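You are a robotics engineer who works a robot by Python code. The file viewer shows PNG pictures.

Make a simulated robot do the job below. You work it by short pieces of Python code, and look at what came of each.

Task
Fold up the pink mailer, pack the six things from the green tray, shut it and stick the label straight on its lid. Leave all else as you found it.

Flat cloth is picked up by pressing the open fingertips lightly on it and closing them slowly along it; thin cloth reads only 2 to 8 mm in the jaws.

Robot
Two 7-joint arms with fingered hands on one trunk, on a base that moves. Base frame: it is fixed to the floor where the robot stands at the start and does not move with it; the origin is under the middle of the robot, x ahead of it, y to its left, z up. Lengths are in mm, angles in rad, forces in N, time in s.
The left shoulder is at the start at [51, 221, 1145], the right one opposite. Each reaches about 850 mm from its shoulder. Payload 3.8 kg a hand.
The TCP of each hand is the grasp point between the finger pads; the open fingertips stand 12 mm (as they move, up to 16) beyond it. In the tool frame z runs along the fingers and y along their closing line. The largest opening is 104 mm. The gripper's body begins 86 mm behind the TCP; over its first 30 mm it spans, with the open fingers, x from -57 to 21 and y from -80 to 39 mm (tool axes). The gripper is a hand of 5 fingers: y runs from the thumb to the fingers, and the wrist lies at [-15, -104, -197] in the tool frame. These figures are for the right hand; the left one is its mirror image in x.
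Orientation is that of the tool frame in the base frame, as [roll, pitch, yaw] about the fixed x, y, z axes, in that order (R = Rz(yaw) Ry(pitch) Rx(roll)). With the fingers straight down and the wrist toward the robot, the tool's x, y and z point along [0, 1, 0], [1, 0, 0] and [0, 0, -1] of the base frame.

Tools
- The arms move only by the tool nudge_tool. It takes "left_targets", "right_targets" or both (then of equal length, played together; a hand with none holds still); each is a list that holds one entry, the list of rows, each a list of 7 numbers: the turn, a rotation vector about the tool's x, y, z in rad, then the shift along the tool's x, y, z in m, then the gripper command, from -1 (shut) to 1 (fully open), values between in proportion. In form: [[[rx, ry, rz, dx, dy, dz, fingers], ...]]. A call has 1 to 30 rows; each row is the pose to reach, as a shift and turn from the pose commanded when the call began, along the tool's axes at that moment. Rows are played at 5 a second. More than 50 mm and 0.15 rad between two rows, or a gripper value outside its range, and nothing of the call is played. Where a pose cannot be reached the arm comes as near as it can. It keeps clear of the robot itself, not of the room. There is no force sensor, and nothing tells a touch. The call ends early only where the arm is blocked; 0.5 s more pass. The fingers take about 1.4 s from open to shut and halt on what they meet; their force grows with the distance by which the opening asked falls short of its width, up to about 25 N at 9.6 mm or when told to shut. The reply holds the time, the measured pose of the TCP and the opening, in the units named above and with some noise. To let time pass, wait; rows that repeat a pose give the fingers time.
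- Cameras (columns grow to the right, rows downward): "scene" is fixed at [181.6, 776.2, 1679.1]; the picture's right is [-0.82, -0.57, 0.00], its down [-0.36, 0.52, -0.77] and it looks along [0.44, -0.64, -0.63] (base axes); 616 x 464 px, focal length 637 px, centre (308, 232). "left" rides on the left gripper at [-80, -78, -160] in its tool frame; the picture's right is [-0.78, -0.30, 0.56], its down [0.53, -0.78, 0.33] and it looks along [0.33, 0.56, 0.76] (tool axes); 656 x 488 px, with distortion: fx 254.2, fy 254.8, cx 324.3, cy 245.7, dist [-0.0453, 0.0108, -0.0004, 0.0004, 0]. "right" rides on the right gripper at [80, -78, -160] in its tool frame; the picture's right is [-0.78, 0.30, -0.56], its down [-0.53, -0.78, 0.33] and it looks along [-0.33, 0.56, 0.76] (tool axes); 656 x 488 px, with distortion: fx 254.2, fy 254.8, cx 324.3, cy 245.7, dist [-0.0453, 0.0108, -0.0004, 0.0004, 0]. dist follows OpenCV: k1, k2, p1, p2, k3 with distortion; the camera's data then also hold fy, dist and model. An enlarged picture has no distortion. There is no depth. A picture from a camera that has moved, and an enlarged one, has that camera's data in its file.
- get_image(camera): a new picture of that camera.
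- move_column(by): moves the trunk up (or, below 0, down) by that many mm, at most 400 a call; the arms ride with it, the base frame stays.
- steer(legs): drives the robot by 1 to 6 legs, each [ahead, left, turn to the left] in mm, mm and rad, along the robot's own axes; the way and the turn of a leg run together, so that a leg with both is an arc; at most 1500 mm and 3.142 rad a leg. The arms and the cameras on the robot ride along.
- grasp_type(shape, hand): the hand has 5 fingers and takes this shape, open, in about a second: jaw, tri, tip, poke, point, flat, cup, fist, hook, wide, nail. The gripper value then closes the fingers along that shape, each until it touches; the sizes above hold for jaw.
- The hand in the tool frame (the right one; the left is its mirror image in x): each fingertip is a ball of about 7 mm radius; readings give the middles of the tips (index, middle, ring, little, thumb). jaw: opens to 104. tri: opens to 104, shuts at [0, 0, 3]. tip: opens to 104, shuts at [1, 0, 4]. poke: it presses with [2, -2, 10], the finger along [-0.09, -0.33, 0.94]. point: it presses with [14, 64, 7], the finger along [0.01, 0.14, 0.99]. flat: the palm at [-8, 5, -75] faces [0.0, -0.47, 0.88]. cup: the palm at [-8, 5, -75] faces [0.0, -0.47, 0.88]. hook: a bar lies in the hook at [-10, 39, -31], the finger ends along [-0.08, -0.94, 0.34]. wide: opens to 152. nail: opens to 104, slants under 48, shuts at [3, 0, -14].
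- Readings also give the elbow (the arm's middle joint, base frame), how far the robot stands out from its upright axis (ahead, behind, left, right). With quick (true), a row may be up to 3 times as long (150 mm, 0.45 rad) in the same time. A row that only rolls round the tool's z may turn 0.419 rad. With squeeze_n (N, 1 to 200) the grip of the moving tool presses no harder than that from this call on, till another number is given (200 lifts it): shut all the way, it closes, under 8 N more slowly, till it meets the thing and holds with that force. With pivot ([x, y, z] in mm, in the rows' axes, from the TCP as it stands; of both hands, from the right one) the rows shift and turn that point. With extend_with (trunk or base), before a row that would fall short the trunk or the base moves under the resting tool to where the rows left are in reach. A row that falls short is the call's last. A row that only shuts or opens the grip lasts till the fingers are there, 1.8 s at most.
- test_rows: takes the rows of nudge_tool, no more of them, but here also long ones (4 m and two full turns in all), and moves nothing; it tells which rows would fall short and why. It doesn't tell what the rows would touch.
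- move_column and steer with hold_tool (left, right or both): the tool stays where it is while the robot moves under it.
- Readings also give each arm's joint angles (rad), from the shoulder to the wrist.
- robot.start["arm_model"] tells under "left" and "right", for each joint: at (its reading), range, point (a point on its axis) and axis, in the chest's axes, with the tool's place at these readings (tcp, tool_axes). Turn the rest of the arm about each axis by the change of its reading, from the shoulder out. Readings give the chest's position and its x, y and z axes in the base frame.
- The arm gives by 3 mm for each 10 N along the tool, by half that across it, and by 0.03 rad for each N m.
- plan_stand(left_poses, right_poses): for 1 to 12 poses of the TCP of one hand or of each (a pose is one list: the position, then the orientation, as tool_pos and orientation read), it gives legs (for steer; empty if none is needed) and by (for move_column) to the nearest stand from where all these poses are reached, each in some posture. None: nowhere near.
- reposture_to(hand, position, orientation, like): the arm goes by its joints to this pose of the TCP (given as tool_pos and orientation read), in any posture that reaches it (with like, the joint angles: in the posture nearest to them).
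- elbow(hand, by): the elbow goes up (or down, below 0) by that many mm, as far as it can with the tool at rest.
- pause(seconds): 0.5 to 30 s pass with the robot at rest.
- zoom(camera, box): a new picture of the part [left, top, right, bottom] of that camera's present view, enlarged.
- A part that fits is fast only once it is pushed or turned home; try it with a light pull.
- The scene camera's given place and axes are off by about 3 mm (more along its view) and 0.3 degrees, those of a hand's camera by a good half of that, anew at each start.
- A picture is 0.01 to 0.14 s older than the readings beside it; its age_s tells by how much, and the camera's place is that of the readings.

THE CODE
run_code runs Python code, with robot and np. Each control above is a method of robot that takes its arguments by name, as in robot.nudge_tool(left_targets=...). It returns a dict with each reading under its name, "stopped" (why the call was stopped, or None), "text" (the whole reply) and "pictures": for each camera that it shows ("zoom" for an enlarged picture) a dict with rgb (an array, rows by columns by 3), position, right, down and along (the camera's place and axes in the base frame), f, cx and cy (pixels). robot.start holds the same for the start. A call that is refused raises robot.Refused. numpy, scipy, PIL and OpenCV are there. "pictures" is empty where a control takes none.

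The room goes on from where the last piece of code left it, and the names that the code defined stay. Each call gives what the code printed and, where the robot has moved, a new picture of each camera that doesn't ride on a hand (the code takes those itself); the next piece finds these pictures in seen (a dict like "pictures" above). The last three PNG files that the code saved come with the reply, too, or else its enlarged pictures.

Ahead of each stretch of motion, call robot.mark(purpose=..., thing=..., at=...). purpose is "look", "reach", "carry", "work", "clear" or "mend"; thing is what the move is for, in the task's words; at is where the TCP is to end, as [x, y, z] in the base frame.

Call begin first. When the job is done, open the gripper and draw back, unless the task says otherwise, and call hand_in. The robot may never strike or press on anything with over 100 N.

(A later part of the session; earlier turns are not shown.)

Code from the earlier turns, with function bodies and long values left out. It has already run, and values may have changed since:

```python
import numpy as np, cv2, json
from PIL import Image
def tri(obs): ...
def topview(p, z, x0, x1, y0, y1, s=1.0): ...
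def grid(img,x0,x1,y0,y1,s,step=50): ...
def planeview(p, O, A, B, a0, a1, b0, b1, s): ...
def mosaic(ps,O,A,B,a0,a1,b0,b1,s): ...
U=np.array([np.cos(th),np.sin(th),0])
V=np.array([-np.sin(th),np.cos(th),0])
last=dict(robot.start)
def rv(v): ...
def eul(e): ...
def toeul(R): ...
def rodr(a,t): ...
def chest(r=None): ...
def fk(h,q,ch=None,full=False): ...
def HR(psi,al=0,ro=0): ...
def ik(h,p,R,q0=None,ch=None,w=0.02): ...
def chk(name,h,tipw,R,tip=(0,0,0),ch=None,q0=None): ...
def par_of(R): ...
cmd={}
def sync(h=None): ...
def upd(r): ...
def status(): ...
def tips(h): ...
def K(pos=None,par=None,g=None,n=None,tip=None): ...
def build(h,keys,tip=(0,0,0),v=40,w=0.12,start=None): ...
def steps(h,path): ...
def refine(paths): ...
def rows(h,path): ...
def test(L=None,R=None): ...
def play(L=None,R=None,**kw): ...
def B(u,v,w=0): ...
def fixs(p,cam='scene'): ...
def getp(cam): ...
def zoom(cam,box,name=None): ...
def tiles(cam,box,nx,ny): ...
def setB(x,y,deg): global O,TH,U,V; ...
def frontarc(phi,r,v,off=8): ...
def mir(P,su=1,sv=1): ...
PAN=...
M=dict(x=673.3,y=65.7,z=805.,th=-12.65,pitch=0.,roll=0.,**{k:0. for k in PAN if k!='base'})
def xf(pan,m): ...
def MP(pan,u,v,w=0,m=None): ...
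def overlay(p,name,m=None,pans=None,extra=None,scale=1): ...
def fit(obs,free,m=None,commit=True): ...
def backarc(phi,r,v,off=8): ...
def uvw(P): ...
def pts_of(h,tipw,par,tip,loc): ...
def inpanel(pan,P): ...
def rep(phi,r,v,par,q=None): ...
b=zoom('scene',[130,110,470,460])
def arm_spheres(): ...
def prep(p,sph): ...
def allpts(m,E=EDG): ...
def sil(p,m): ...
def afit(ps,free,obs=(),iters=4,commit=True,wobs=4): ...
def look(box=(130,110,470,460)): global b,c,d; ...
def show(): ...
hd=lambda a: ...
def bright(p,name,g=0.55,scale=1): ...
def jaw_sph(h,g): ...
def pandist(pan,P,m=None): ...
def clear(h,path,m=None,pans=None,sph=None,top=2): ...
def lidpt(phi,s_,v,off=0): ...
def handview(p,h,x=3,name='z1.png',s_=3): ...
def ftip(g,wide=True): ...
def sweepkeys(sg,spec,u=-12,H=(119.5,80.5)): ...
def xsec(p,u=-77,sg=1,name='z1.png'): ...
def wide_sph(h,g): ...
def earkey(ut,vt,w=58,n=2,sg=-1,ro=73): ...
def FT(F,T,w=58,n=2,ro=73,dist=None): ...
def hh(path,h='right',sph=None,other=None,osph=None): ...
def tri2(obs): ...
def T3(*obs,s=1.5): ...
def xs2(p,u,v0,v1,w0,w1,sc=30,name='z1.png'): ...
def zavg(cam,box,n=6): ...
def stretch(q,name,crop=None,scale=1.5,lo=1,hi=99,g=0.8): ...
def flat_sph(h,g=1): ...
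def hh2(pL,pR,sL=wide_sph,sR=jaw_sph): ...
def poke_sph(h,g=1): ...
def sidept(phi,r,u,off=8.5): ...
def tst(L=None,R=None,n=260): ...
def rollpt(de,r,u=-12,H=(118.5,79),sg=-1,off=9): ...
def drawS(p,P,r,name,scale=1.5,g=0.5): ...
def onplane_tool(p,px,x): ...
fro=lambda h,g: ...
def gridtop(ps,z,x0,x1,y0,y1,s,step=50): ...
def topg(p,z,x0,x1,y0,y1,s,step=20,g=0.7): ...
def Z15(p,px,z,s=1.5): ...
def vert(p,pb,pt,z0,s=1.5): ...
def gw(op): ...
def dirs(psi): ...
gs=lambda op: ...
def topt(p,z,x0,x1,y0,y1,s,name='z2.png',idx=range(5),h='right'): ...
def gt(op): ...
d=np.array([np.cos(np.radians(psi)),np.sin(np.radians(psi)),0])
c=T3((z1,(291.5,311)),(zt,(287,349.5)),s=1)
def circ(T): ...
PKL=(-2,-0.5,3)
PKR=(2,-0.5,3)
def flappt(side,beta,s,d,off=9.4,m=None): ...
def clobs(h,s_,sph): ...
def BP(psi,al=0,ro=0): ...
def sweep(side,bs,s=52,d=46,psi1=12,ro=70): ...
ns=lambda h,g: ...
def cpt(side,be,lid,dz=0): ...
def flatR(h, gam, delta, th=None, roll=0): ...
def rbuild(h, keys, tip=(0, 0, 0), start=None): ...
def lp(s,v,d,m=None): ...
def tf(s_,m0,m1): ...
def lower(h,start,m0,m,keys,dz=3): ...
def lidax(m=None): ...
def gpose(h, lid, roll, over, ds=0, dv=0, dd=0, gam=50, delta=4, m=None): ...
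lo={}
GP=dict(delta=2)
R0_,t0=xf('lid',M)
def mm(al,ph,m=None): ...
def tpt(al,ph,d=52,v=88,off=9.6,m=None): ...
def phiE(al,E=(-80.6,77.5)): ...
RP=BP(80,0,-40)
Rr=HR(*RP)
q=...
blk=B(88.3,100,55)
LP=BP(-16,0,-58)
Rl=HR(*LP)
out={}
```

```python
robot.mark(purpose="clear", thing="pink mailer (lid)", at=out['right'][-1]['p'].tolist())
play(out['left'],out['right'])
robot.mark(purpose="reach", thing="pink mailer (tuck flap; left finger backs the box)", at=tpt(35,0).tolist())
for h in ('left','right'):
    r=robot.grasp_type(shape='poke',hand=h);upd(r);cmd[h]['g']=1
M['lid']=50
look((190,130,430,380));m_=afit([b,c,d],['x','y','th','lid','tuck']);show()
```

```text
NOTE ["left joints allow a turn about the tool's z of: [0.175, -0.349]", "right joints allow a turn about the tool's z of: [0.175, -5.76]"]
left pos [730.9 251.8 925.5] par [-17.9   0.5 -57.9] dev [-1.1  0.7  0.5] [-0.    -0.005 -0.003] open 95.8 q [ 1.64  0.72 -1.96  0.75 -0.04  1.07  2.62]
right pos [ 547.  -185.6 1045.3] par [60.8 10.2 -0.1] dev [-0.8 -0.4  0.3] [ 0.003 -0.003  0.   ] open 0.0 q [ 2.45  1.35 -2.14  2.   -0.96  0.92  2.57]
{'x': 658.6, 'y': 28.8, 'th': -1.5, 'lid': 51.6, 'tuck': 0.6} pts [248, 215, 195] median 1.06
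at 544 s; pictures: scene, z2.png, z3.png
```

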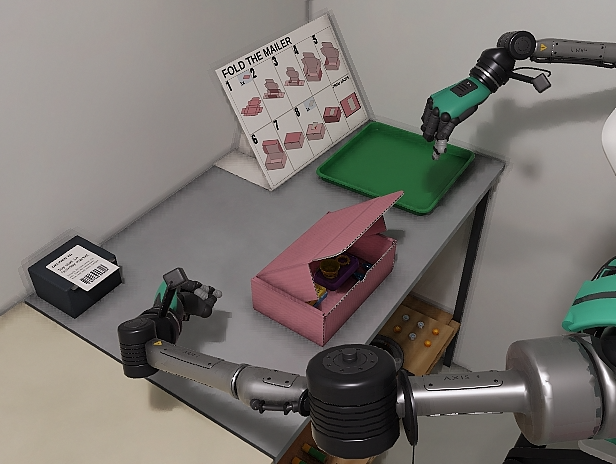

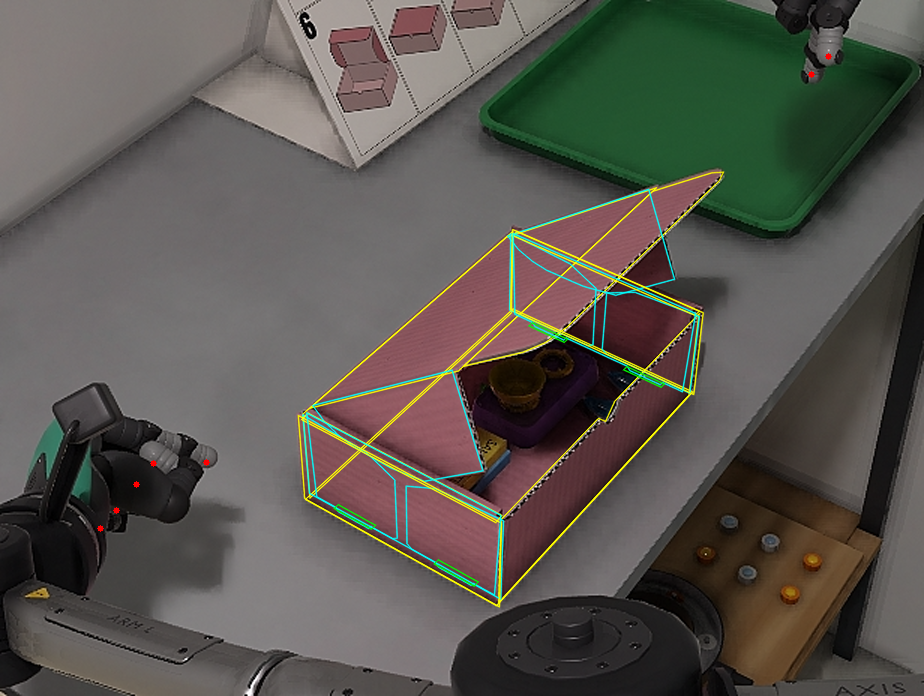

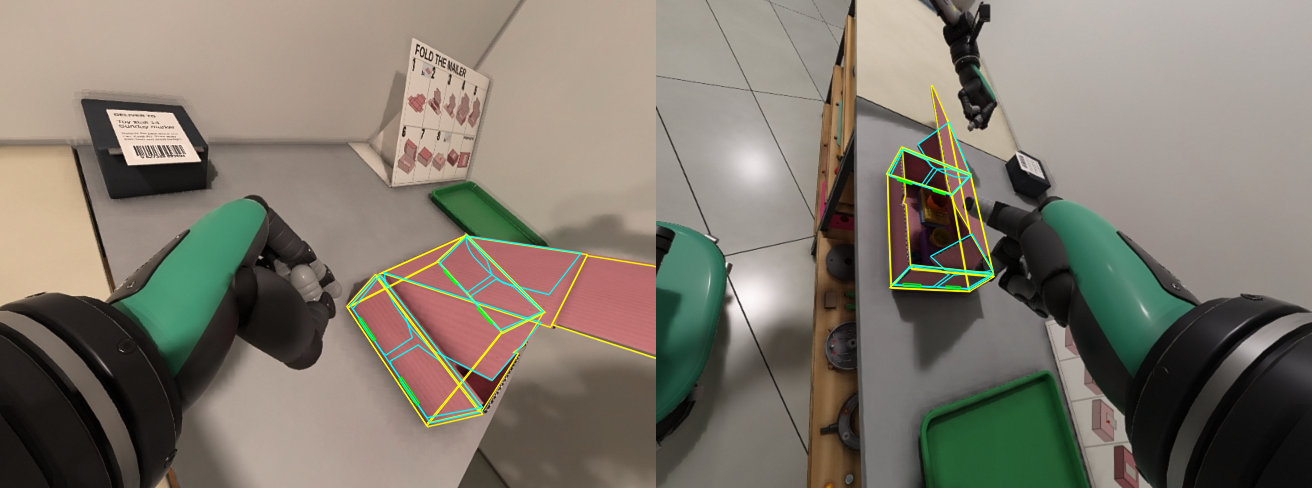

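```python
zr=zoom('right',[215,180,335,290]);bright(zr,'z1.png',0.5)
al0=90.5-M['lid']
blk=B(88.3,102,55)+[1.5,-0.5,-0.5]
La=build('left',[K(blk+14*U+45*V+[0,0,12],LP,tip=PKL,n=5),K(blk+8*U,LP,tip=PKL,n=4),K(blk,LP,tip=PKL,n=3)])
offR=np.array([1.5,1,-1])
t0_=tpt(al0,0)+offR;nrm=-xf('lid',M)[0][:,2]
Ra=build('right',[K(B(-85,-110,268),BP(70,4,-8),tip=PKR,n=4),K(t0_+25*nrm-30*V,BP(78,0,-14),tip=PKR,n=5),K(t0_+4*nrm,BP(80,0,-15),tip=PKR,n=3)])
print(tst(La,Ra));clear('right',Ra,sph=poke_sph);clear('left',La[4:],sph=poke_sph,top=2)
print(last['right_fingertips'])
```

```text
every row is in reach
0 [-100. -192.  253.] [(88, 'tuck', 'f0tip'), (117, 'lid', 'f0tip')] low 1048 f0tip
1 [ -94. -167.  263.] [(70, 'tuck', 'f0tip'), (107, 'lid', 'f0tip')] low 1057 f0tip
2 [ -89. -139.  269.] [(54, 'tuck', 'f0tip'), (100, 'lid', 'f0tip')] low 1063 f0tip
3 [ -83. -110.  271.] [(46, 'tuck', 'f0tip'), (96, 'lid', 'f0tip')] low 1066 f0tip
4 [-77. -76. 268.] [(42, 'tuck', 'f0tip'), (91, 'lid', 'f0tip')] low 1063 f0tip
5 [-70. -36. 261.] [(39, 'tuck', 'f0tip'), (81, 'lid', 'f0tip')] low 1056 f0tip
6 [-63.   3. 252.] [(35, 'tuck', 'f0tip'), (70, 'lid', 'f0tip')] low 1046 f0tip
7 [-58.  37. 243.] [(31, 'tuck', 'f0tip'), (60, 'lid', 'f0tip')] low 1037 f0tip
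8 [-57.  59. 235.] [(26, 'tuck', 'f0tip'), (52, 'lid', 'f0tip')] low 1029 f0tip
9 [-59.  73. 229.] [(20, 'tuck', 'f0tip'), (47, 'lid', 'f0tip')] low 1023 f0tip
10 [-63.  84. 223.] [(13, 'tuck', 'f0tip'), (44, 'lid', 'f0tip')] low 1018 f0tip
11 [-70.  89. 219.] [(5, 'tuck', 'f0tip'), (43, 'lid', 'f0tip')] low 1013 f0tip
0 [105. 150.  66.] [(25, 'oL', 'f0tip'), (28, 'back', 'f0tip')] low 851 f3mid
1 [105. 136.  62.] [(17, 'oL', 'f0tip'), (19, 'back', 'f0tip')] low 847 f3mid
2 [104. 121.  58.] [(14, 'oL', 'f0tip'), (15, 'back', 'f0tip')] low 843 f3mid
3 [101. 110.  55.] [(8, 'oL', 'thdist'), (8, 'sL', 'thdist')] low 840 f3mid
4 [ 99. 105.  54.] [(3, 'oL', 'thdist'), (3, 'sL', 'thdist')] low 839 f3mid
5 [ 97. 105.  54.] [(3, 'oL', 'thdist'), (3, 'sL', 'thdist')] low 839 f3mid
6 [ 94. 105.  54.] [(3, 'oL', 'thdist'), (3, 'sL', 'thdist')] low 839 f3mid
7 [ 91. 105.  54.] [(2, 'back', 'f0tip'), (3, 'oL', 'thdist')] low 839 f3mid
[[0.1, 13.5, 6.5], [-8.8, -2.9, -45.2], [-24.7, -7.6, -51.0], [-37.8, -9.5, -57.5], [37.6, 40.3, -30.4]]
at 544 s; pictures: scene, z1.png
```

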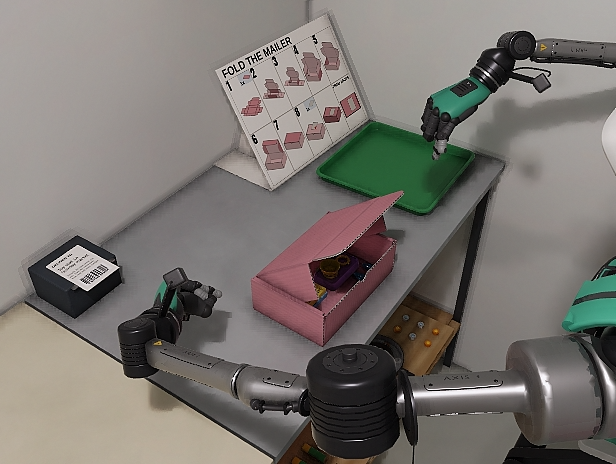

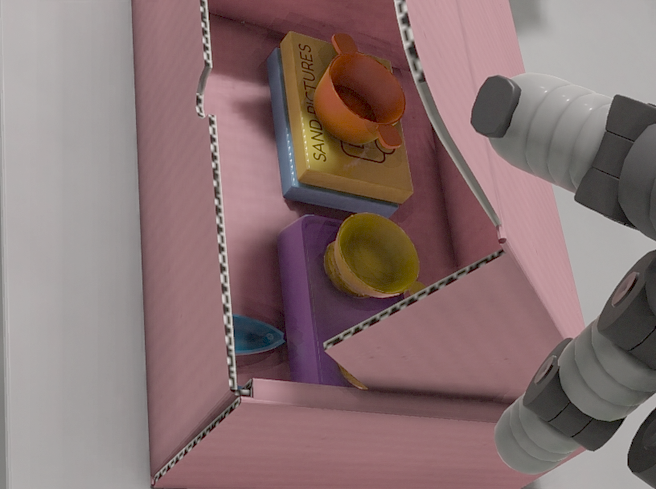

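```python
r=robot.get_image(camera='right')
print(r['text'][:900]);bright(r['pictures']['right'],'z1.png',0.7)
```

```text
taken
at 544 s; pictures: z1.png
```

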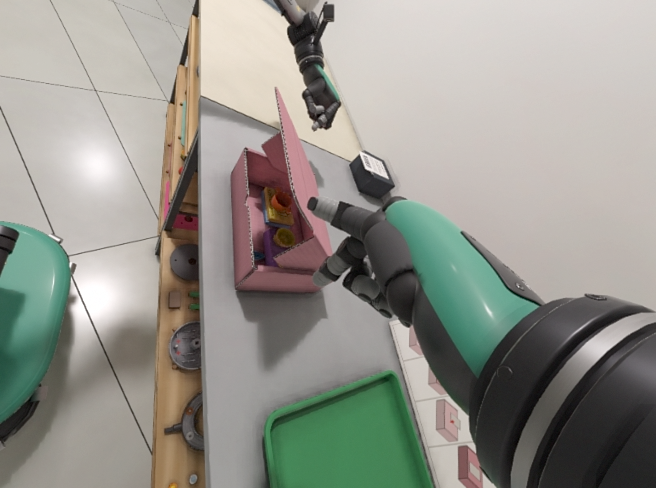

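```python
play(La,Ra[:4])
print(last['right_fingertips'],last['left_fingertips'])
print(uvw(tips('left')).round())
look((190,130,430,380));m_=afit([b,c,d],['x','y','th','lid']);show()
```

```text
NOTE ["left joints allow a turn about the tool's z of: [0.175, -0.349]", "right joints allow a turn about the tool's z of: [0.175, -5.934]"]
left pos [751.2 130.9 859.4] par [-17.8   0.5 -57.9] dev [-1.4 -0.4  0. ] [-0.    -0.005 -0.001] open 0.0 q [ 1.5   0.47 -1.9   0.66 -0.01  0.88  2.59]
right pos [ 572.6  -80.1 1077.8] par [68.4  4.1 -8.3] dev [ 0.2 -0.8  1.5] [ 0.    -0.005 -0.003] open 0.0 q [ 2.47  0.94 -2.09  1.92 -0.99  0.83  2.7 ]
[[4.5, -9.1, -1.1], [-8.4, -3.2, -46.7], [-23.7, -7.2, -55.2], [-36.9, -9.3, -62.1], [16.6, 5.9, -37.5]] [[-2.9, 1.1, 3.3], [9.0, -4.2, -46.8], [24.7, -7.0, -55.6], [36.0, -8.5, -62.4], [-5.5, -3.3, -40.6]]
[[ 90. 100.  55.]
 [ 98. 148.  72.]
 [100. 164.  63.]
 [101. 176.  57.]
 [ 95. 136.  81.]]
{'x': 657.1, 'y': 25.3, 'th': -1.8, 'lid': 51.7} pts [175, 127, 190] median 1.43
at 547 s; pictures: scene, z2.png, z3.png
```

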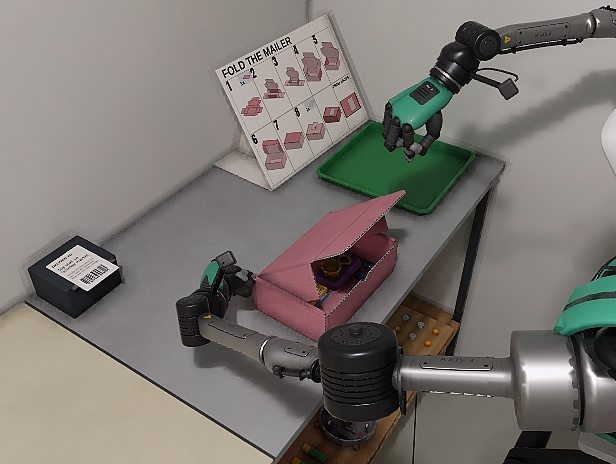

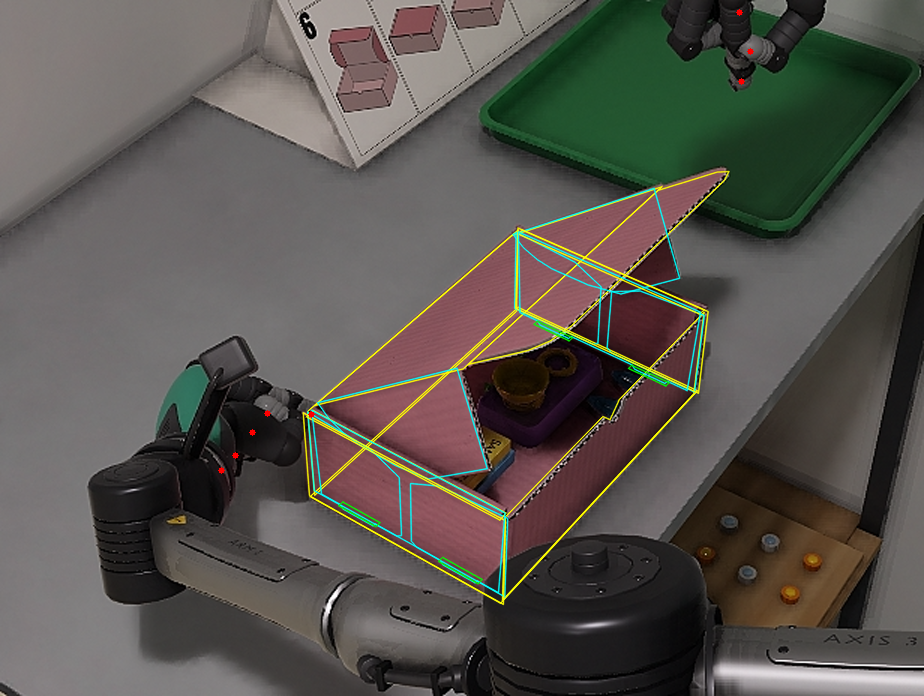

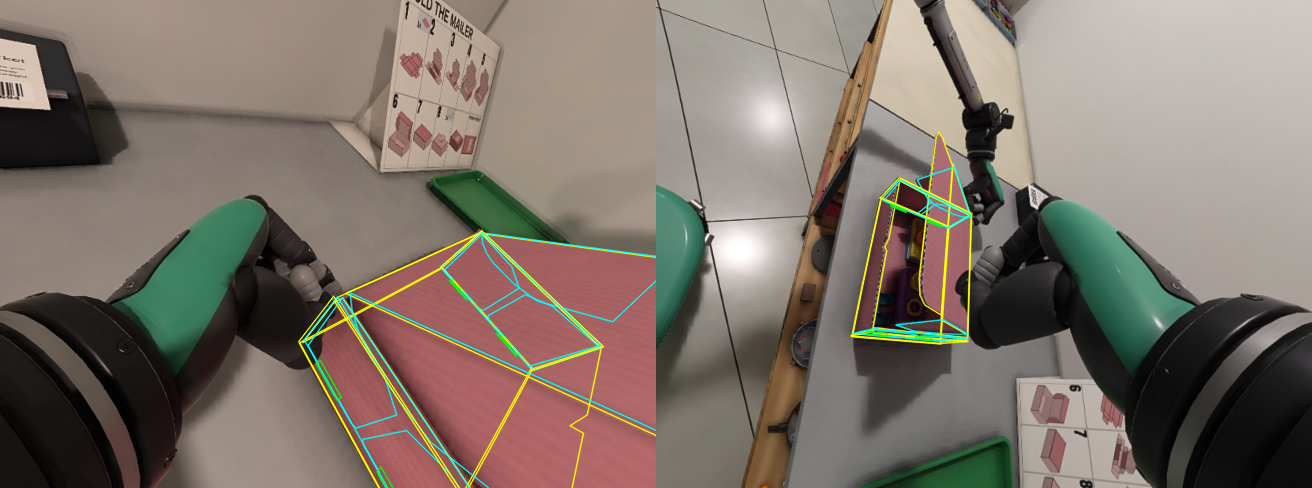

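```python
print(uvw(tips('left')[0]).round(1))
t0_=tpt(al0,0)+offR
Ra=build('right',[K(t0_+25*nrm-30*V,BP(78,0,-14),tip=PKR,n=5),K(t0_+3*nrm,BP(80,0,-15),tip=PKR,n=4)])
play(None,Ra);print(last['right_fingertips'])
als=np.linspace(al0,1.0,11)[1:]
Rd=build('right',[K(tpt(a,0)+offR,BP(80,0,-15-20*(al0-a)/al0),tip=PKR,n=1) for a in als],tip=PKR)
print(tst(None,Rd))
if abs(last['right_fingertips'][0][1])<6 and last['right_fingertips'][4][0]<14:
    robot.mark(purpose="work", thing="pink mailer (tuck flap)", at=tpt(27,108).tolist())
    play(None,Rd)
    M['lid']=89
look((190,150,430,380));m_=afit([b,c,d],['x','y','th','lid','tuck']);show()
print(uvw(tips('right')[0]).round(1),uvw(tips('left')[0]).round(1),last['right_fingertips'][0])
```

```text
[ 90.8 103.9  55.1]
NOTE ["right joints allow a turn about the tool's z of: [0.349, -1.745]"]
left pos [751.1 131.  859.7] par [-17.8   0.5 -57.9] dev [-1.5 -0.3  0.3] [-0.    -0.005 -0.001] open 0.0 q [ 1.5   0.47 -1.9   0.66 -0.01  0.88  2.59]
right pos [ 589.2  117.7 1024.8] par [ 78.2  -0.1 -15. ] dev [0.1 0.9 2.1] [-0.002  0.    -0.002] open 0.0 q [ 2.33  0.3  -2.05  1.67 -1.12  0.6   2.91]
[[4.5, -9.1, -1.1], [-8.4, -3.2, -46.7], [-23.7, -7.2, -55.2], [-36.9, -9.3, -62.1], [16.6, 5.9, -37.5]]
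every row is in reach
{'x': 656.8, 'y': 25.9, 'th': -1.4, 'lid': 52.1, 'tuck': -0.6} pts [118, 118, 139] median 0.73
[-76.   82.  219.7] [ 91.6 102.8  55.4] [4.5, -9.1, -1.1]
at 549 s; pictures: scene, z2.png, z3.png
```

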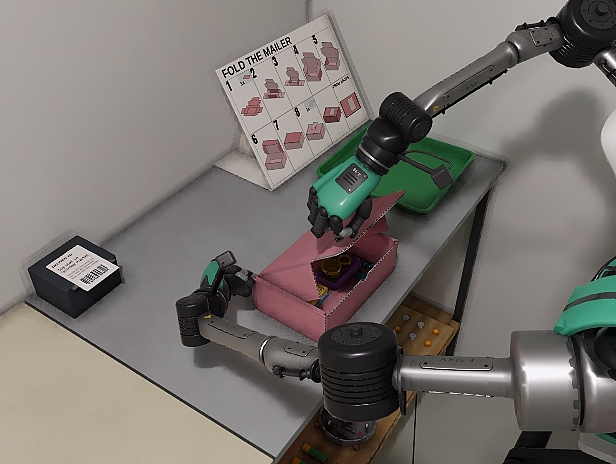

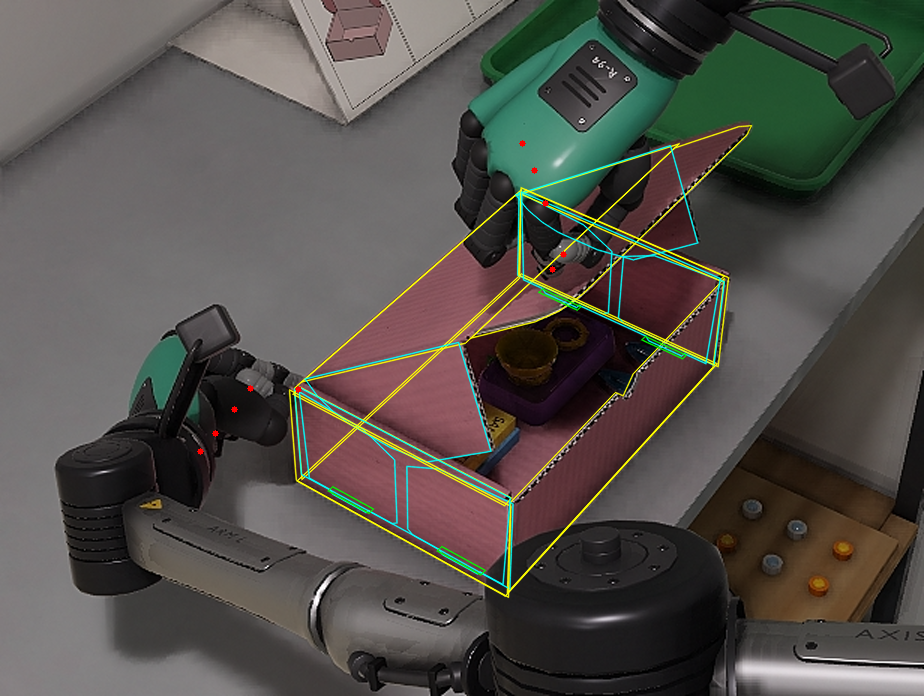

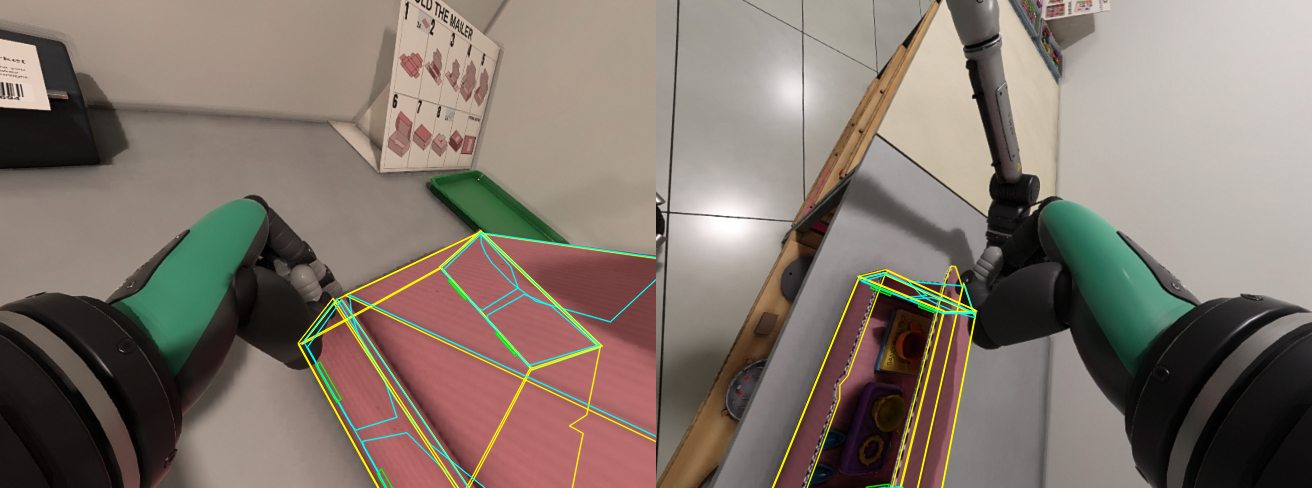

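```python
PK2=(4.5,-9.1,-1.1);offR=np.array([0,-0.5,-1.8])
al0=90.5-M['lid']
als=np.linspace(al0-1,1.0,12)
Rd=build('right',[K(tpt(a,0,v=86)+offR,BP(80,0,-15-20*(al0-a)/al0),tip=PK2,n=1) for a in als],tip=PK2)
print(tst(None,Rd))
robot.mark(purpose="work", thing="pink mailer (tuck flap)", at=tpt(27,108).tolist())
play(None,Rd)
M['lid']=89
look((190,150,430,380));m_=afit([b,c,d],['x','y','th','lid','tuck']);show()
print(uvw(tips('right')[0]).round(1),uvw(tips('left')[0]).round(1),last['right_fingertips'][0])
```

```text
every row is in reach
NOTE ["right joints allow a turn about the tool's z of: [2.443, -6.283]"]
left pos [751.4 130.6 859.4] par [-17.8   0.5 -57.9] dev [-1.2 -0.7  0. ] [-0.    -0.005 -0.001] open 0.0 q [ 1.5   0.47 -1.9   0.65 -0.01  0.88  2.59]
right pos [536.8 122.6 895.5] par [ 78.4   0.4 -34.5] dev [-2.   0.1  1.5] [ 0.006 -0.001 -0.   ] open 0.0 q [ 2.61 -0.24 -2.51  2.03  0.19 -0.44  1.9 ]
{'x': 655.9, 'y': 24.5, 'th': -0.9, 'lid': 88.7, 'tuck': 4.1} pts [107, 168, 36] median 0.94
[-122.4   94.6   86.6] [ 93.7 103.1  55.1] [3.4, -2.0, 2.4]
at 553 s; pictures: scene, z2.png, z3.png
```

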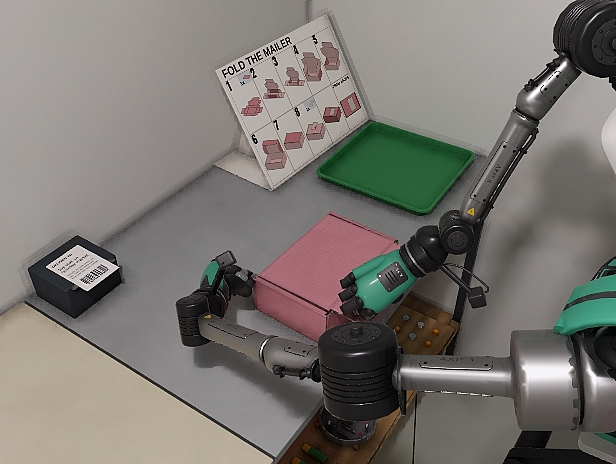

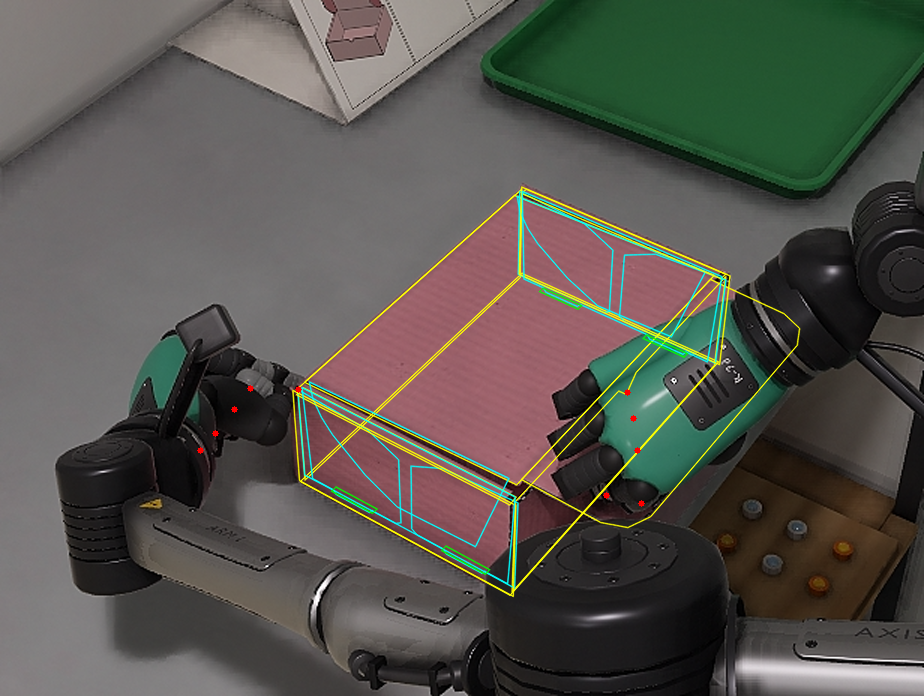

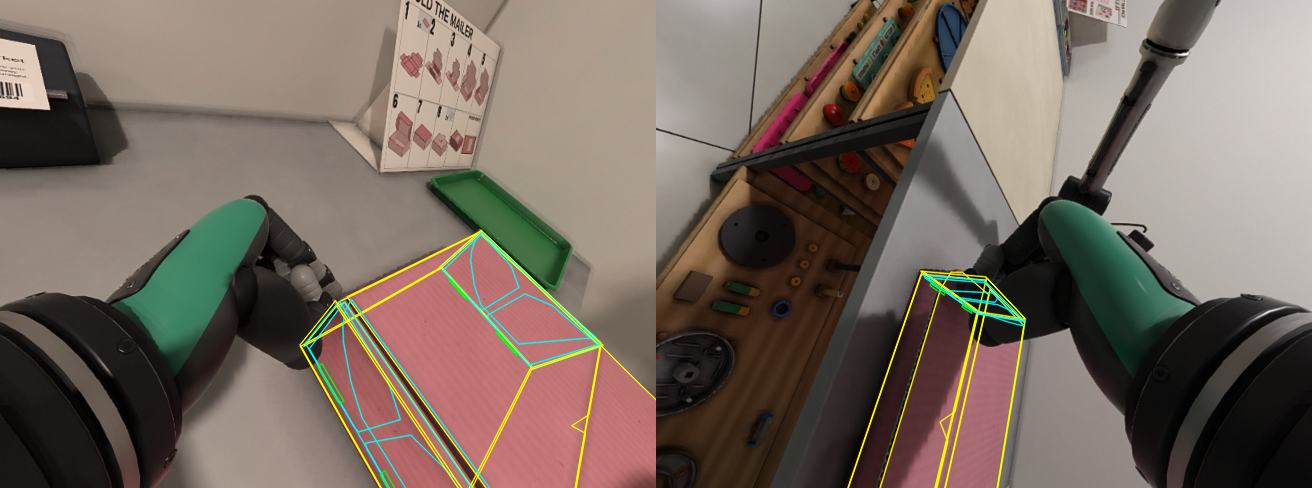

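```python
M.update(x=656.2,y=25.2,th=-1.0);setB(M['x'],M['y'],M['th'])
PK2=(3.2,-2,2.4);offR=np.array([1.5,0,-1.5])
def tkeys(states,ro0=-40,v=90,ex=(0,0)):
    return [K(tpt(a,p,v=v)+offR+ex[0]*U+[0,0,ex[1]],BP(80,0,ro0),tip=PK2,n=1) for a,p in states]
A=[1,1.4,1.8,2.3,2.9,3.7,4.8,6.2,8,10.5,13]
st_=[(a,phiE(a)[0]) for a in A]
ks=tkeys(st_)
for i,k in enumerate(ks): k['par']=BP(80,0,-35-5*min(1,i/6));k['pos']=k['pos']+V*3*max(0,1-i/4)
Rd=build('right',ks,tip=PK2)
Ld=build('left',[K(cmd['left']['p']-4*U,n=2)])
print(tst(Ld+[Ld[-1]]*(len(Rd)-2),Rd+[]))
full=build('right',tkeys([(16,90),(20,95),(24,99),(28,103),(30,108),(27,109),(24,108)]),tip=PK2,start=Rd[-1]);print(tst(None,Rd+full))
```

```text
every row is in reach
every row is in reach
at 553 s; pictures: scene
```

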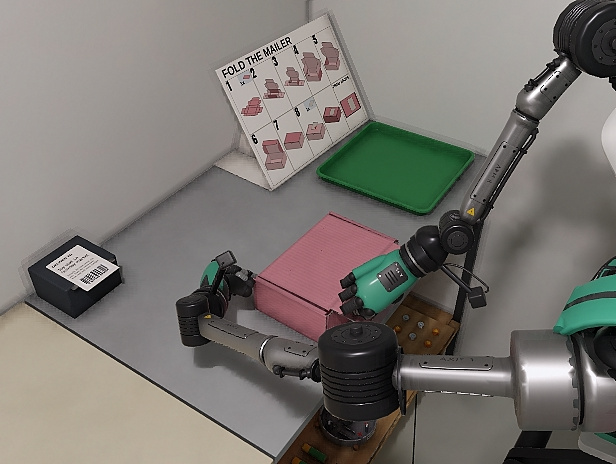

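```python
play(Ld,Rd[:6])
M['lid']=86.5;M['tuck']=55
look((220,190,420,370));m_=afit([b,c,d],['x','y','th','lid','tuck'],commit=False);
overlay(b,'z2.png',m=m_,scale=1.5,extra=np.vstack([tips('left'),tips('right')]),pans=['lid','tuck','front','oL'])
Image.fromarray(np.hstack([overlay(c,None,m=m_,pans=['lid','tuck','front','oL']),overlay(d,None,m=m_,pans=['lid','tuck','front'])])).save('z3.png')
print(uvw(tips('right')[0]).round(1),uvw(tpt(*st_[5])).round(1),uvw(tips('left')[0]).round(1),last['right_fingertips'][0],last['left_fingertips'][0])
```

```text
NOTE ["left joints allow a turn about the tool's z of: [0.175, -0.349]", "right joints allow a turn about the tool's z of: [2.269, -0.524]"]
left pos [748.1 133.4 861.8] par [-17.5   0.7 -58.2] dev [-0.5  2.1  2.4] [-0.006 -0.005  0.005] open 0.0 q [ 1.51  0.5  -1.9   0.7  -0.01  0.86  2.59]
right pos [544.3 119.  862.5] par [ 79.3  -0.1 -39.4] dev [-3.7  0.1  4. ] [-0.002 -0.003  0.004] open 0.0 q [ 2.42 -0.2  -2.5   2.    0.24 -0.61  1.66]
{'x': 662.9, 'y': 20.6, 'th': -6.4, 'lid': 83.5, 'tuck': 54.8} pts [128, 171, 88] median 6.89
[-107.4  105.3   53.1] [-112.6   88.    51.1] [ 96.4 103.   55. ] [-0.1, 14.3, 5.8] [-0.9, 8.0, 5.0]
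at 555 s; pictures: scene, z2.png, z3.png
```

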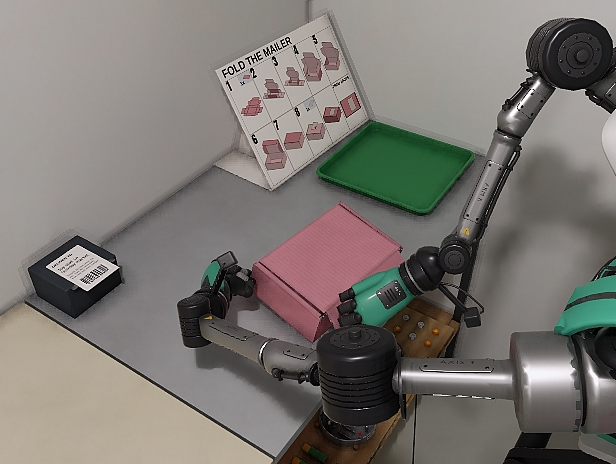

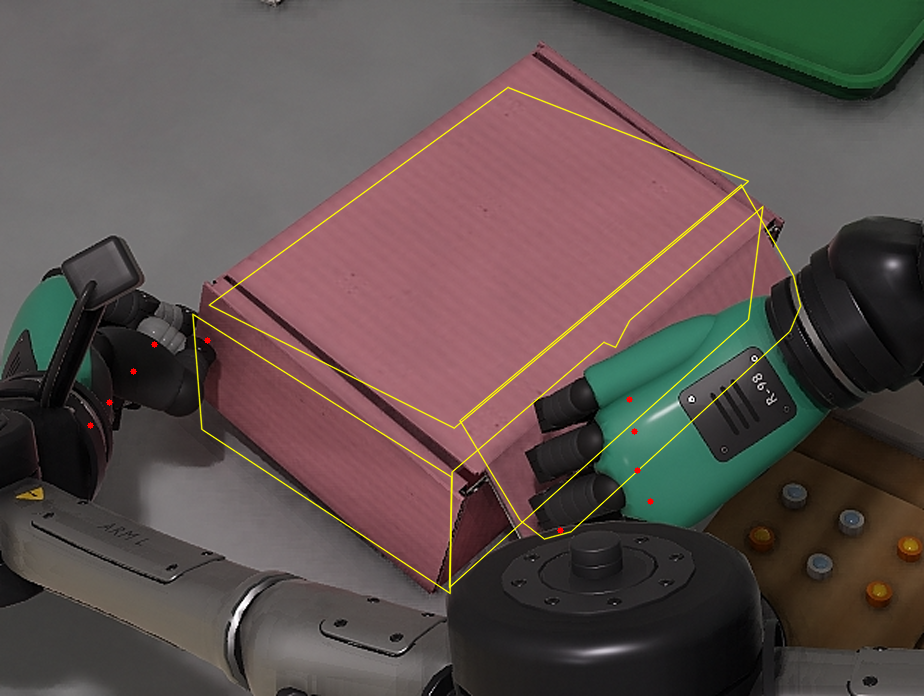

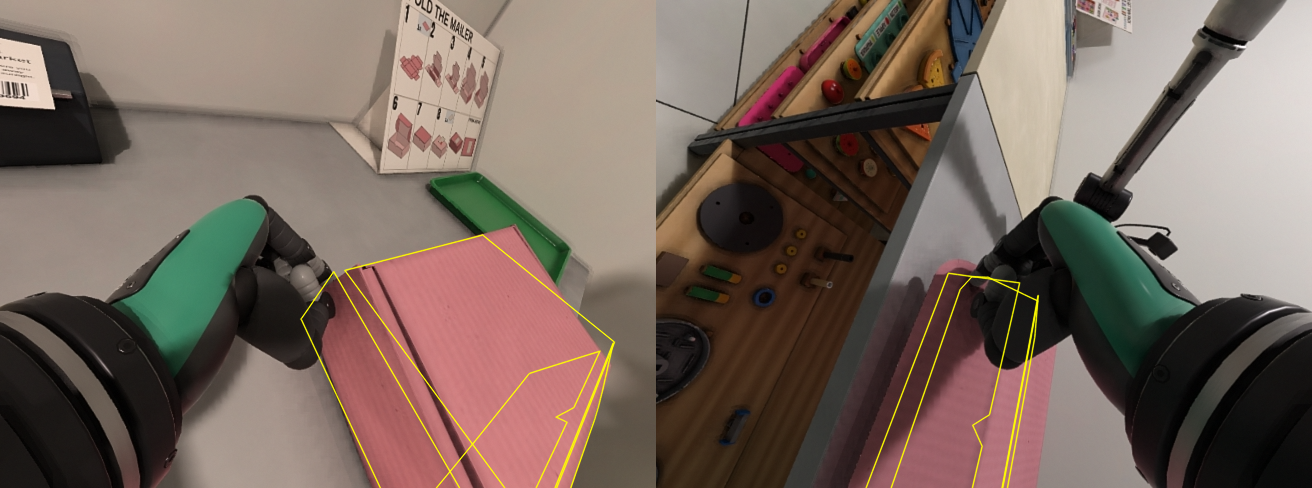

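```python
Ms=dict(M)
M.update(pitch=-14,z=805+79*np.sin(np.radians(14)),lid=89,tuck=25,x=660)
m_=afit([b,c,d],['x','y','z','th','pitch','roll','lid','tuck'],iters=6,commit=False)
M.clear();M.update(Ms)
overlay(b,'z2.png',m=m_,scale=1.5,extra=np.vstack([tips('left'),tips('right')]),pans=['lid','tuck','front','oL'])
Image.fromarray(np.hstack([overlay(c,None,m=m_,pans=['lid','tuck','front','oL']),overlay(d,None,m=m_,pans=['lid','tuck','front'])])).save('z3.png')
print([MP('base',u,v,0,m_).round() for u in (-79,79) for v in (120,-120)])
R0_,t0=xf('tuck',m_);print(((tips('right')-t0)@R0_-[311,0,0]).round(1))
R0_,t0=xf('base',m_);print(((tips('left')-t0)@R0_).round(1))
```

```text
{'x': 661.9, 'y': 29.7, 'z': 823.7, 'th': -6.5, 'pitch': -10.1, 'roll': -0.2, 'lid': 90.3, 'tuck': 182.4} pts [137, 181, 58] median 1.15
[array([598., 158., 809.]), array([571., -81., 810.]), array([753., 140., 837.]), array([725., -98., 838.])]
[[-40.7  89.1 -21.3]
 [-58.4  73.4  29.4]
 [-48.9  68.9  44. ]
 [-40.5  66.4  56.2]
 [-69.1  73.8  18. ]]
[[ 86.  106.6  21.9]
 [ 86.1 157.2  41.1]
 [ 84.7 173.2  32.6]
 [ 84.3 185.1  26.6]
 [ 86.2 144.3  50.3]]
at 555 s; pictures: z2.png, z3.png
```

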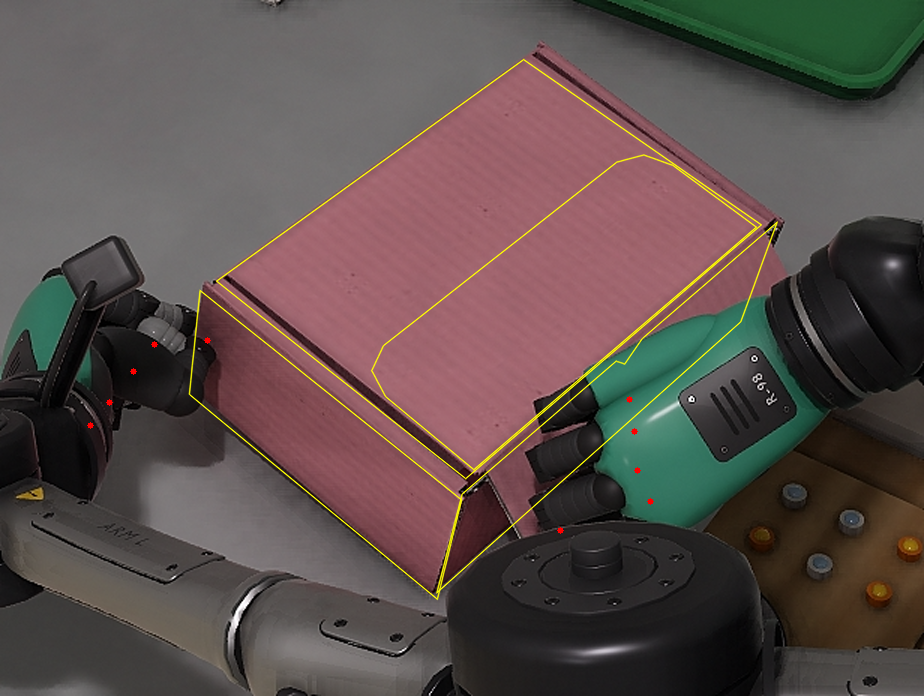

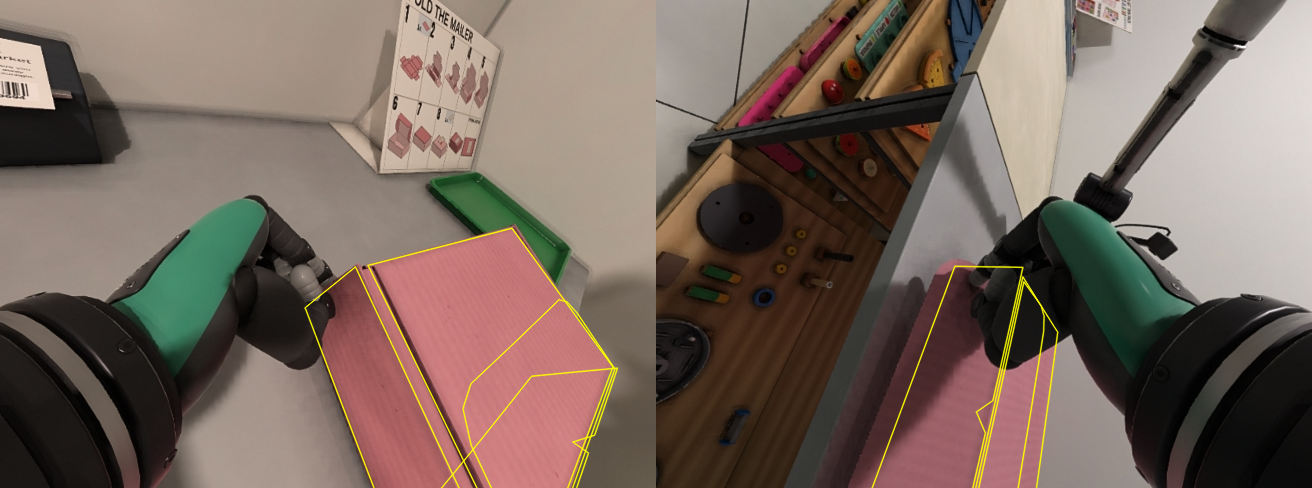

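```python
M.update(x=662,y=29.5,th=-6.3,pitch=0,z=805);setB(M['x'],M['y'],M['th'])
P_now=cmd['right']['p']+cmd['right']['R']@np.array(PK2)
P_end=tpt(1,10,d=47,v=86)+offR
print(uvw(P_now).round(),uvw(P_end).round())
Rb=rbuild('right',[(P_now+[-4,0,8],None,2),((P_now+P_end)/2+[-5,0,3],None,2),(P_end,None,4)],tip=PK2)
robot.mark(purpose="mend", thing="pink mailer (tipped forward)", at=Rb[-1]['p'].tolist())
play(None,Rb)
M['lid']=89;M['tuck']=15
look((220,190,420,370));m_=afit([b,c,d],['x','y','th','lid']);
overlay(b,'z2.png',scale=1.5,extra=np.vstack([tips('left'),tips('right')]),pans=['lid','tuck','front','oL'])
Image.fromarray(np.hstack([overlay(c,None,pans=['lid','tuck','front','oL']),overlay(d,None,pans=['lid','tuck','front'])])).save('z3.png')
print(uvw(tips('right')[0]).round(1),uvw(tips('left')[0]).round(1),last['right_fingertips'][0],last['left_fingertips'][0])
```

```text
[-124.   74.   50.] [-121.   86.   79.]
NOTE ["right joints allow a turn about the tool's z of: [2.443, -2.967]"]
left pos [747.2 131.6 860.7] par [-17.5   0.4 -58.2] dev [-1.4  0.3  1.3] [-0.004 -0.003 -0.   ] open 0.0 q [ 1.52  0.49 -1.95  0.7   0.05  0.86  2.57]
right pos [552.1 130.3 889.7] par [ 79.3  -0.2 -39.2] dev [-0.8  0.1  1.5] [-0.003 -0.001  0.003] open 0.0 q [ 2.37 -0.06 -2.39  1.98  0.44 -0.6   1.33]
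{'x': 652.7, 'y': 25.2, 'th': -1.9, 'lid': 90.2} pts [144, 156, 44] median 1.02
[-104.   101.6   81.3] [ 85.4 108.7  57.8] [2.1, 0.0, 2.7] [-3.0, -5.0, 0.8]
at 557 s; pictures: scene, z2.png, z3.png
```

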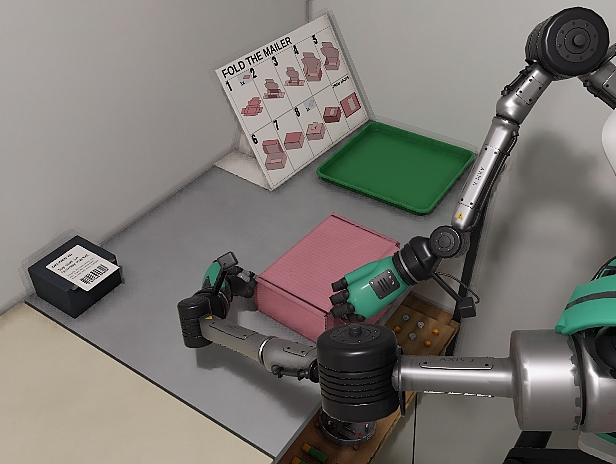

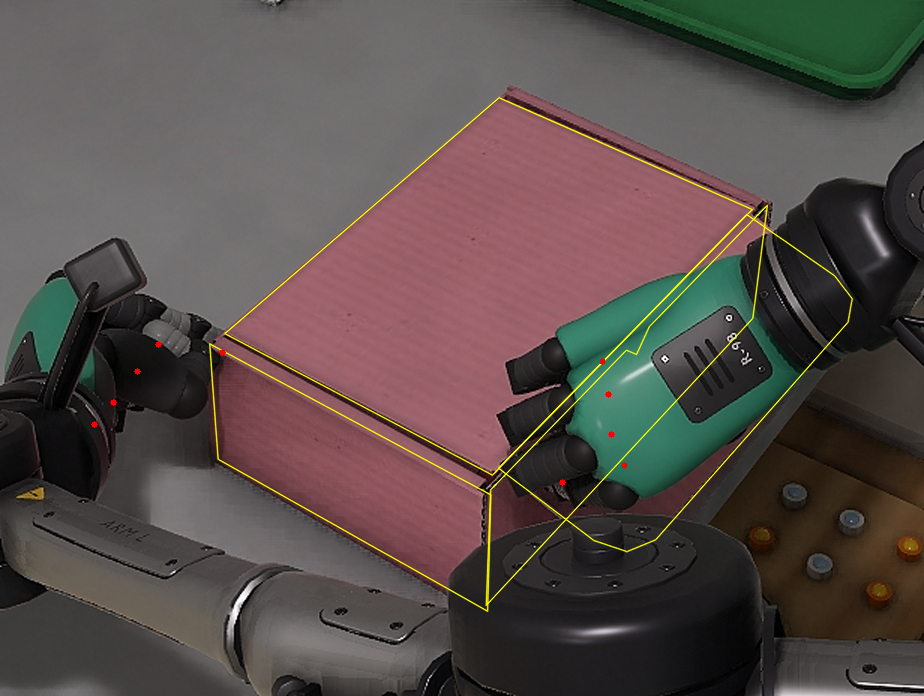

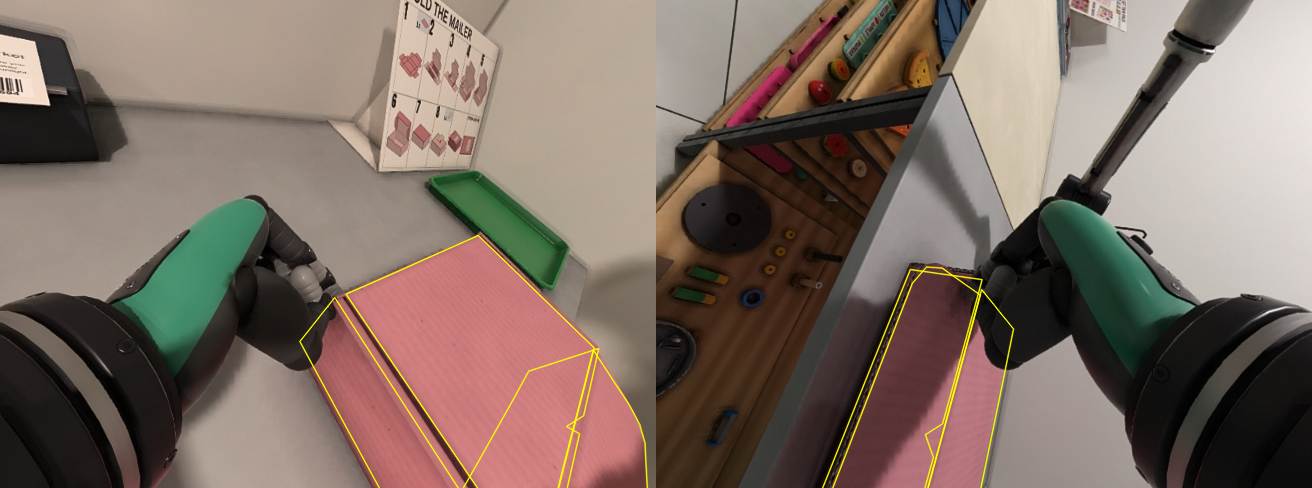

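```python
HW=B(64,120,86.5)+[2,0,-0.5];LPH=BP(-32,2,0)
pL=cmd['left']['p']+cmd['left']['R']@np.array(PKL)
Lk=[K(pL+12*U+14*V+[0,0,6],tip=PKL,n=2),K(B(98,150,105),BP(-20,0,-44),tip=PKL,n=3),K(B(78,135,122),BP(-28,1,-16),tip=PKL,n=4),K(HW+[0,0,8],LPH,tip=PKL,n=4)]
L_=build('left',Lk)
print(tst(L_,None));clear('left',L_,sph=poke_sph)
for al,ph in ((2,30),(16,90),(30,108)):
    Rr=HR(*BP(80,0,-40));sR=dict(p=tpt(al,ph,v=88)-Rr@np.array(PK2),R=Rr,g=1);sL=dict(L_[-1],p=L_[-1]['p']-[0,0,10])
    hh2([sL],[sR],poke_sph,poke_sph);clear('left',[sL],m=mm(al,ph),sph=ns,pans=['lid','flL','tuck'])
```

```text
every row is in reach
0 [101. 116.  56.] [(12, 'back', 'f0tip'), (13, 'ebL', 'f0tip')] low 841 f3mid
1 [104. 123.  60.] [(15, 'back', 'f0tip'), (15, 'ebL', 'f0tip')] low 845 f3mid
2 [103. 135.  73.] [(15, 'oL', 'f0tip'), (17, 'back', 'f0tip')] low 860 f3mid
3 [102. 147.  92.] [(24, 'oL', 'f0tip'), (26, 'back', 'f0tip')] low 886 f3mid
4 [100. 153. 106.] [(34, 'oL', 'f0tip'), (36, 'sL', 'f0tip')] low 902 f0tip
5 [ 96. 151. 113.] [(37, 'oL', 'f0tip'), (38, 'sL', 'f0tip')] low 909 f0tip
6 [ 91. 147. 119.] [(38, 'oL', 'f0tip'), (39, 'back', 'f0tip')] low 915 f0tip
7 [ 85. 142. 123.] [(39, 'back', 'f0tip'), (39, 'oL', 'f0tip')] low 918 f0tip
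8 [ 80. 137. 124.] [(38, 'oL', 'f0tip'), (38, 'sL', 'f0tip')] low 920 f0tip
9 [ 76. 133. 122.] [(36, 'back', 'f0tip'), (36, 'iL', 'f0tip')] low 917 f0tip
10 [ 73. 129. 117.] [(29, 'oL', 'f0tip'), (29, 'sL', 'f0tip')] low 912 f0tip
11 [ 70. 125. 108.] [(20, 'iL', 'f0tip'), (20, 'oL', 'f0tip')] low 903 f0tip
12 [ 67. 122.  97.] [(8, 'iL', 'f0tip'), (8, 'sL', 'f0tip')] low 892 f0tip
0 85 cam f3kn | 
0 [ 67. 122.  87.] [(17, 'flL', 'f0dist'), (17, 'lid', 'f0dist')] low 900 f0dist
0 58 cam palm2 | 
0 [ 67. 122.  87.] [(14, 'flL', 'f0dist'), (14, 'lid', 'f0dist')] low 900 f0dist
0 22 cam f3kn | 
0 [ 67. 122.  87.] [(10, 'flL', 'f0dist'), (10, 'lid', 'f0dist')] low 900 f0dist
at 557 s; pictures: scene
```

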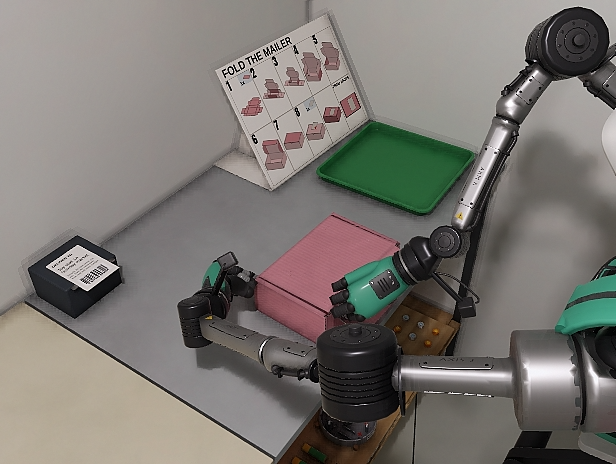

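```python
HW=B(69,120.6,86.5)+[2,0,-0.5];LPH=BP(-34,2,-10)
Lk[-2]=K(B(80,137,120),BP(-28,1,-22),tip=PKL,n=4);Lk[-1]=K(HW+[0,0,6],LPH,tip=PKL,n=4)
L_=build('left',Lk)
robot.mark(purpose="mend", thing="pink mailer (hold it down by the left wall)", at=L_[-1]['p'].tolist())
play(L_,None)
look((220,190,420,370));m_=afit([b,c,d],['x','y','th','lid']);
print(uvw(tips('left')[0]).round(1),uvw(tips('right')[0]).round(1),last['left_fingertips'][0])
zl=zoom('left',[270,250,390,340]);zs=zoom('scene',[232,255,282,293])
Image.fromarray(np.hstack([overlay(zl,None,pans=['lid','sL'],extra=tips('left')[:1])[:464],overlay(zs,None,pans=['lid','sL'],extra=tips('left')[:1])])).save('z1.png')
```

```text
NOTE ["left joints allow a turn about the tool's z of: [0.873, -0.175]"]
left pos [726.9 145.7 902.1] par [-35.9   2.   -9.9] dev [-2.6  0.5  2.5] [ 0.002 -0.002  0.002] open 0.0 q [ 2.09  0.51 -2.39  1.27 -0.54  0.49  2.72]
right pos [551.7 130.2 889.8] par [ 79.3  -0.2 -39.2] dev [-1.2  0.   1.6] [-0.003 -0.001  0.003] open 0.0 q [ 2.37 -0.06 -2.39  1.98  0.44 -0.6   1.33]
{'x': 652.4, 'y': 27.9, 'th': -2.2, 'lid': 84.2} pts [68, 189, 38] median 0.43
[ 68.3 118.   94.4] [-104.5   98.3   81.4] [-2.5, 0.0, 3.2]
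at 560 s; pictures: scene, z1.png
```

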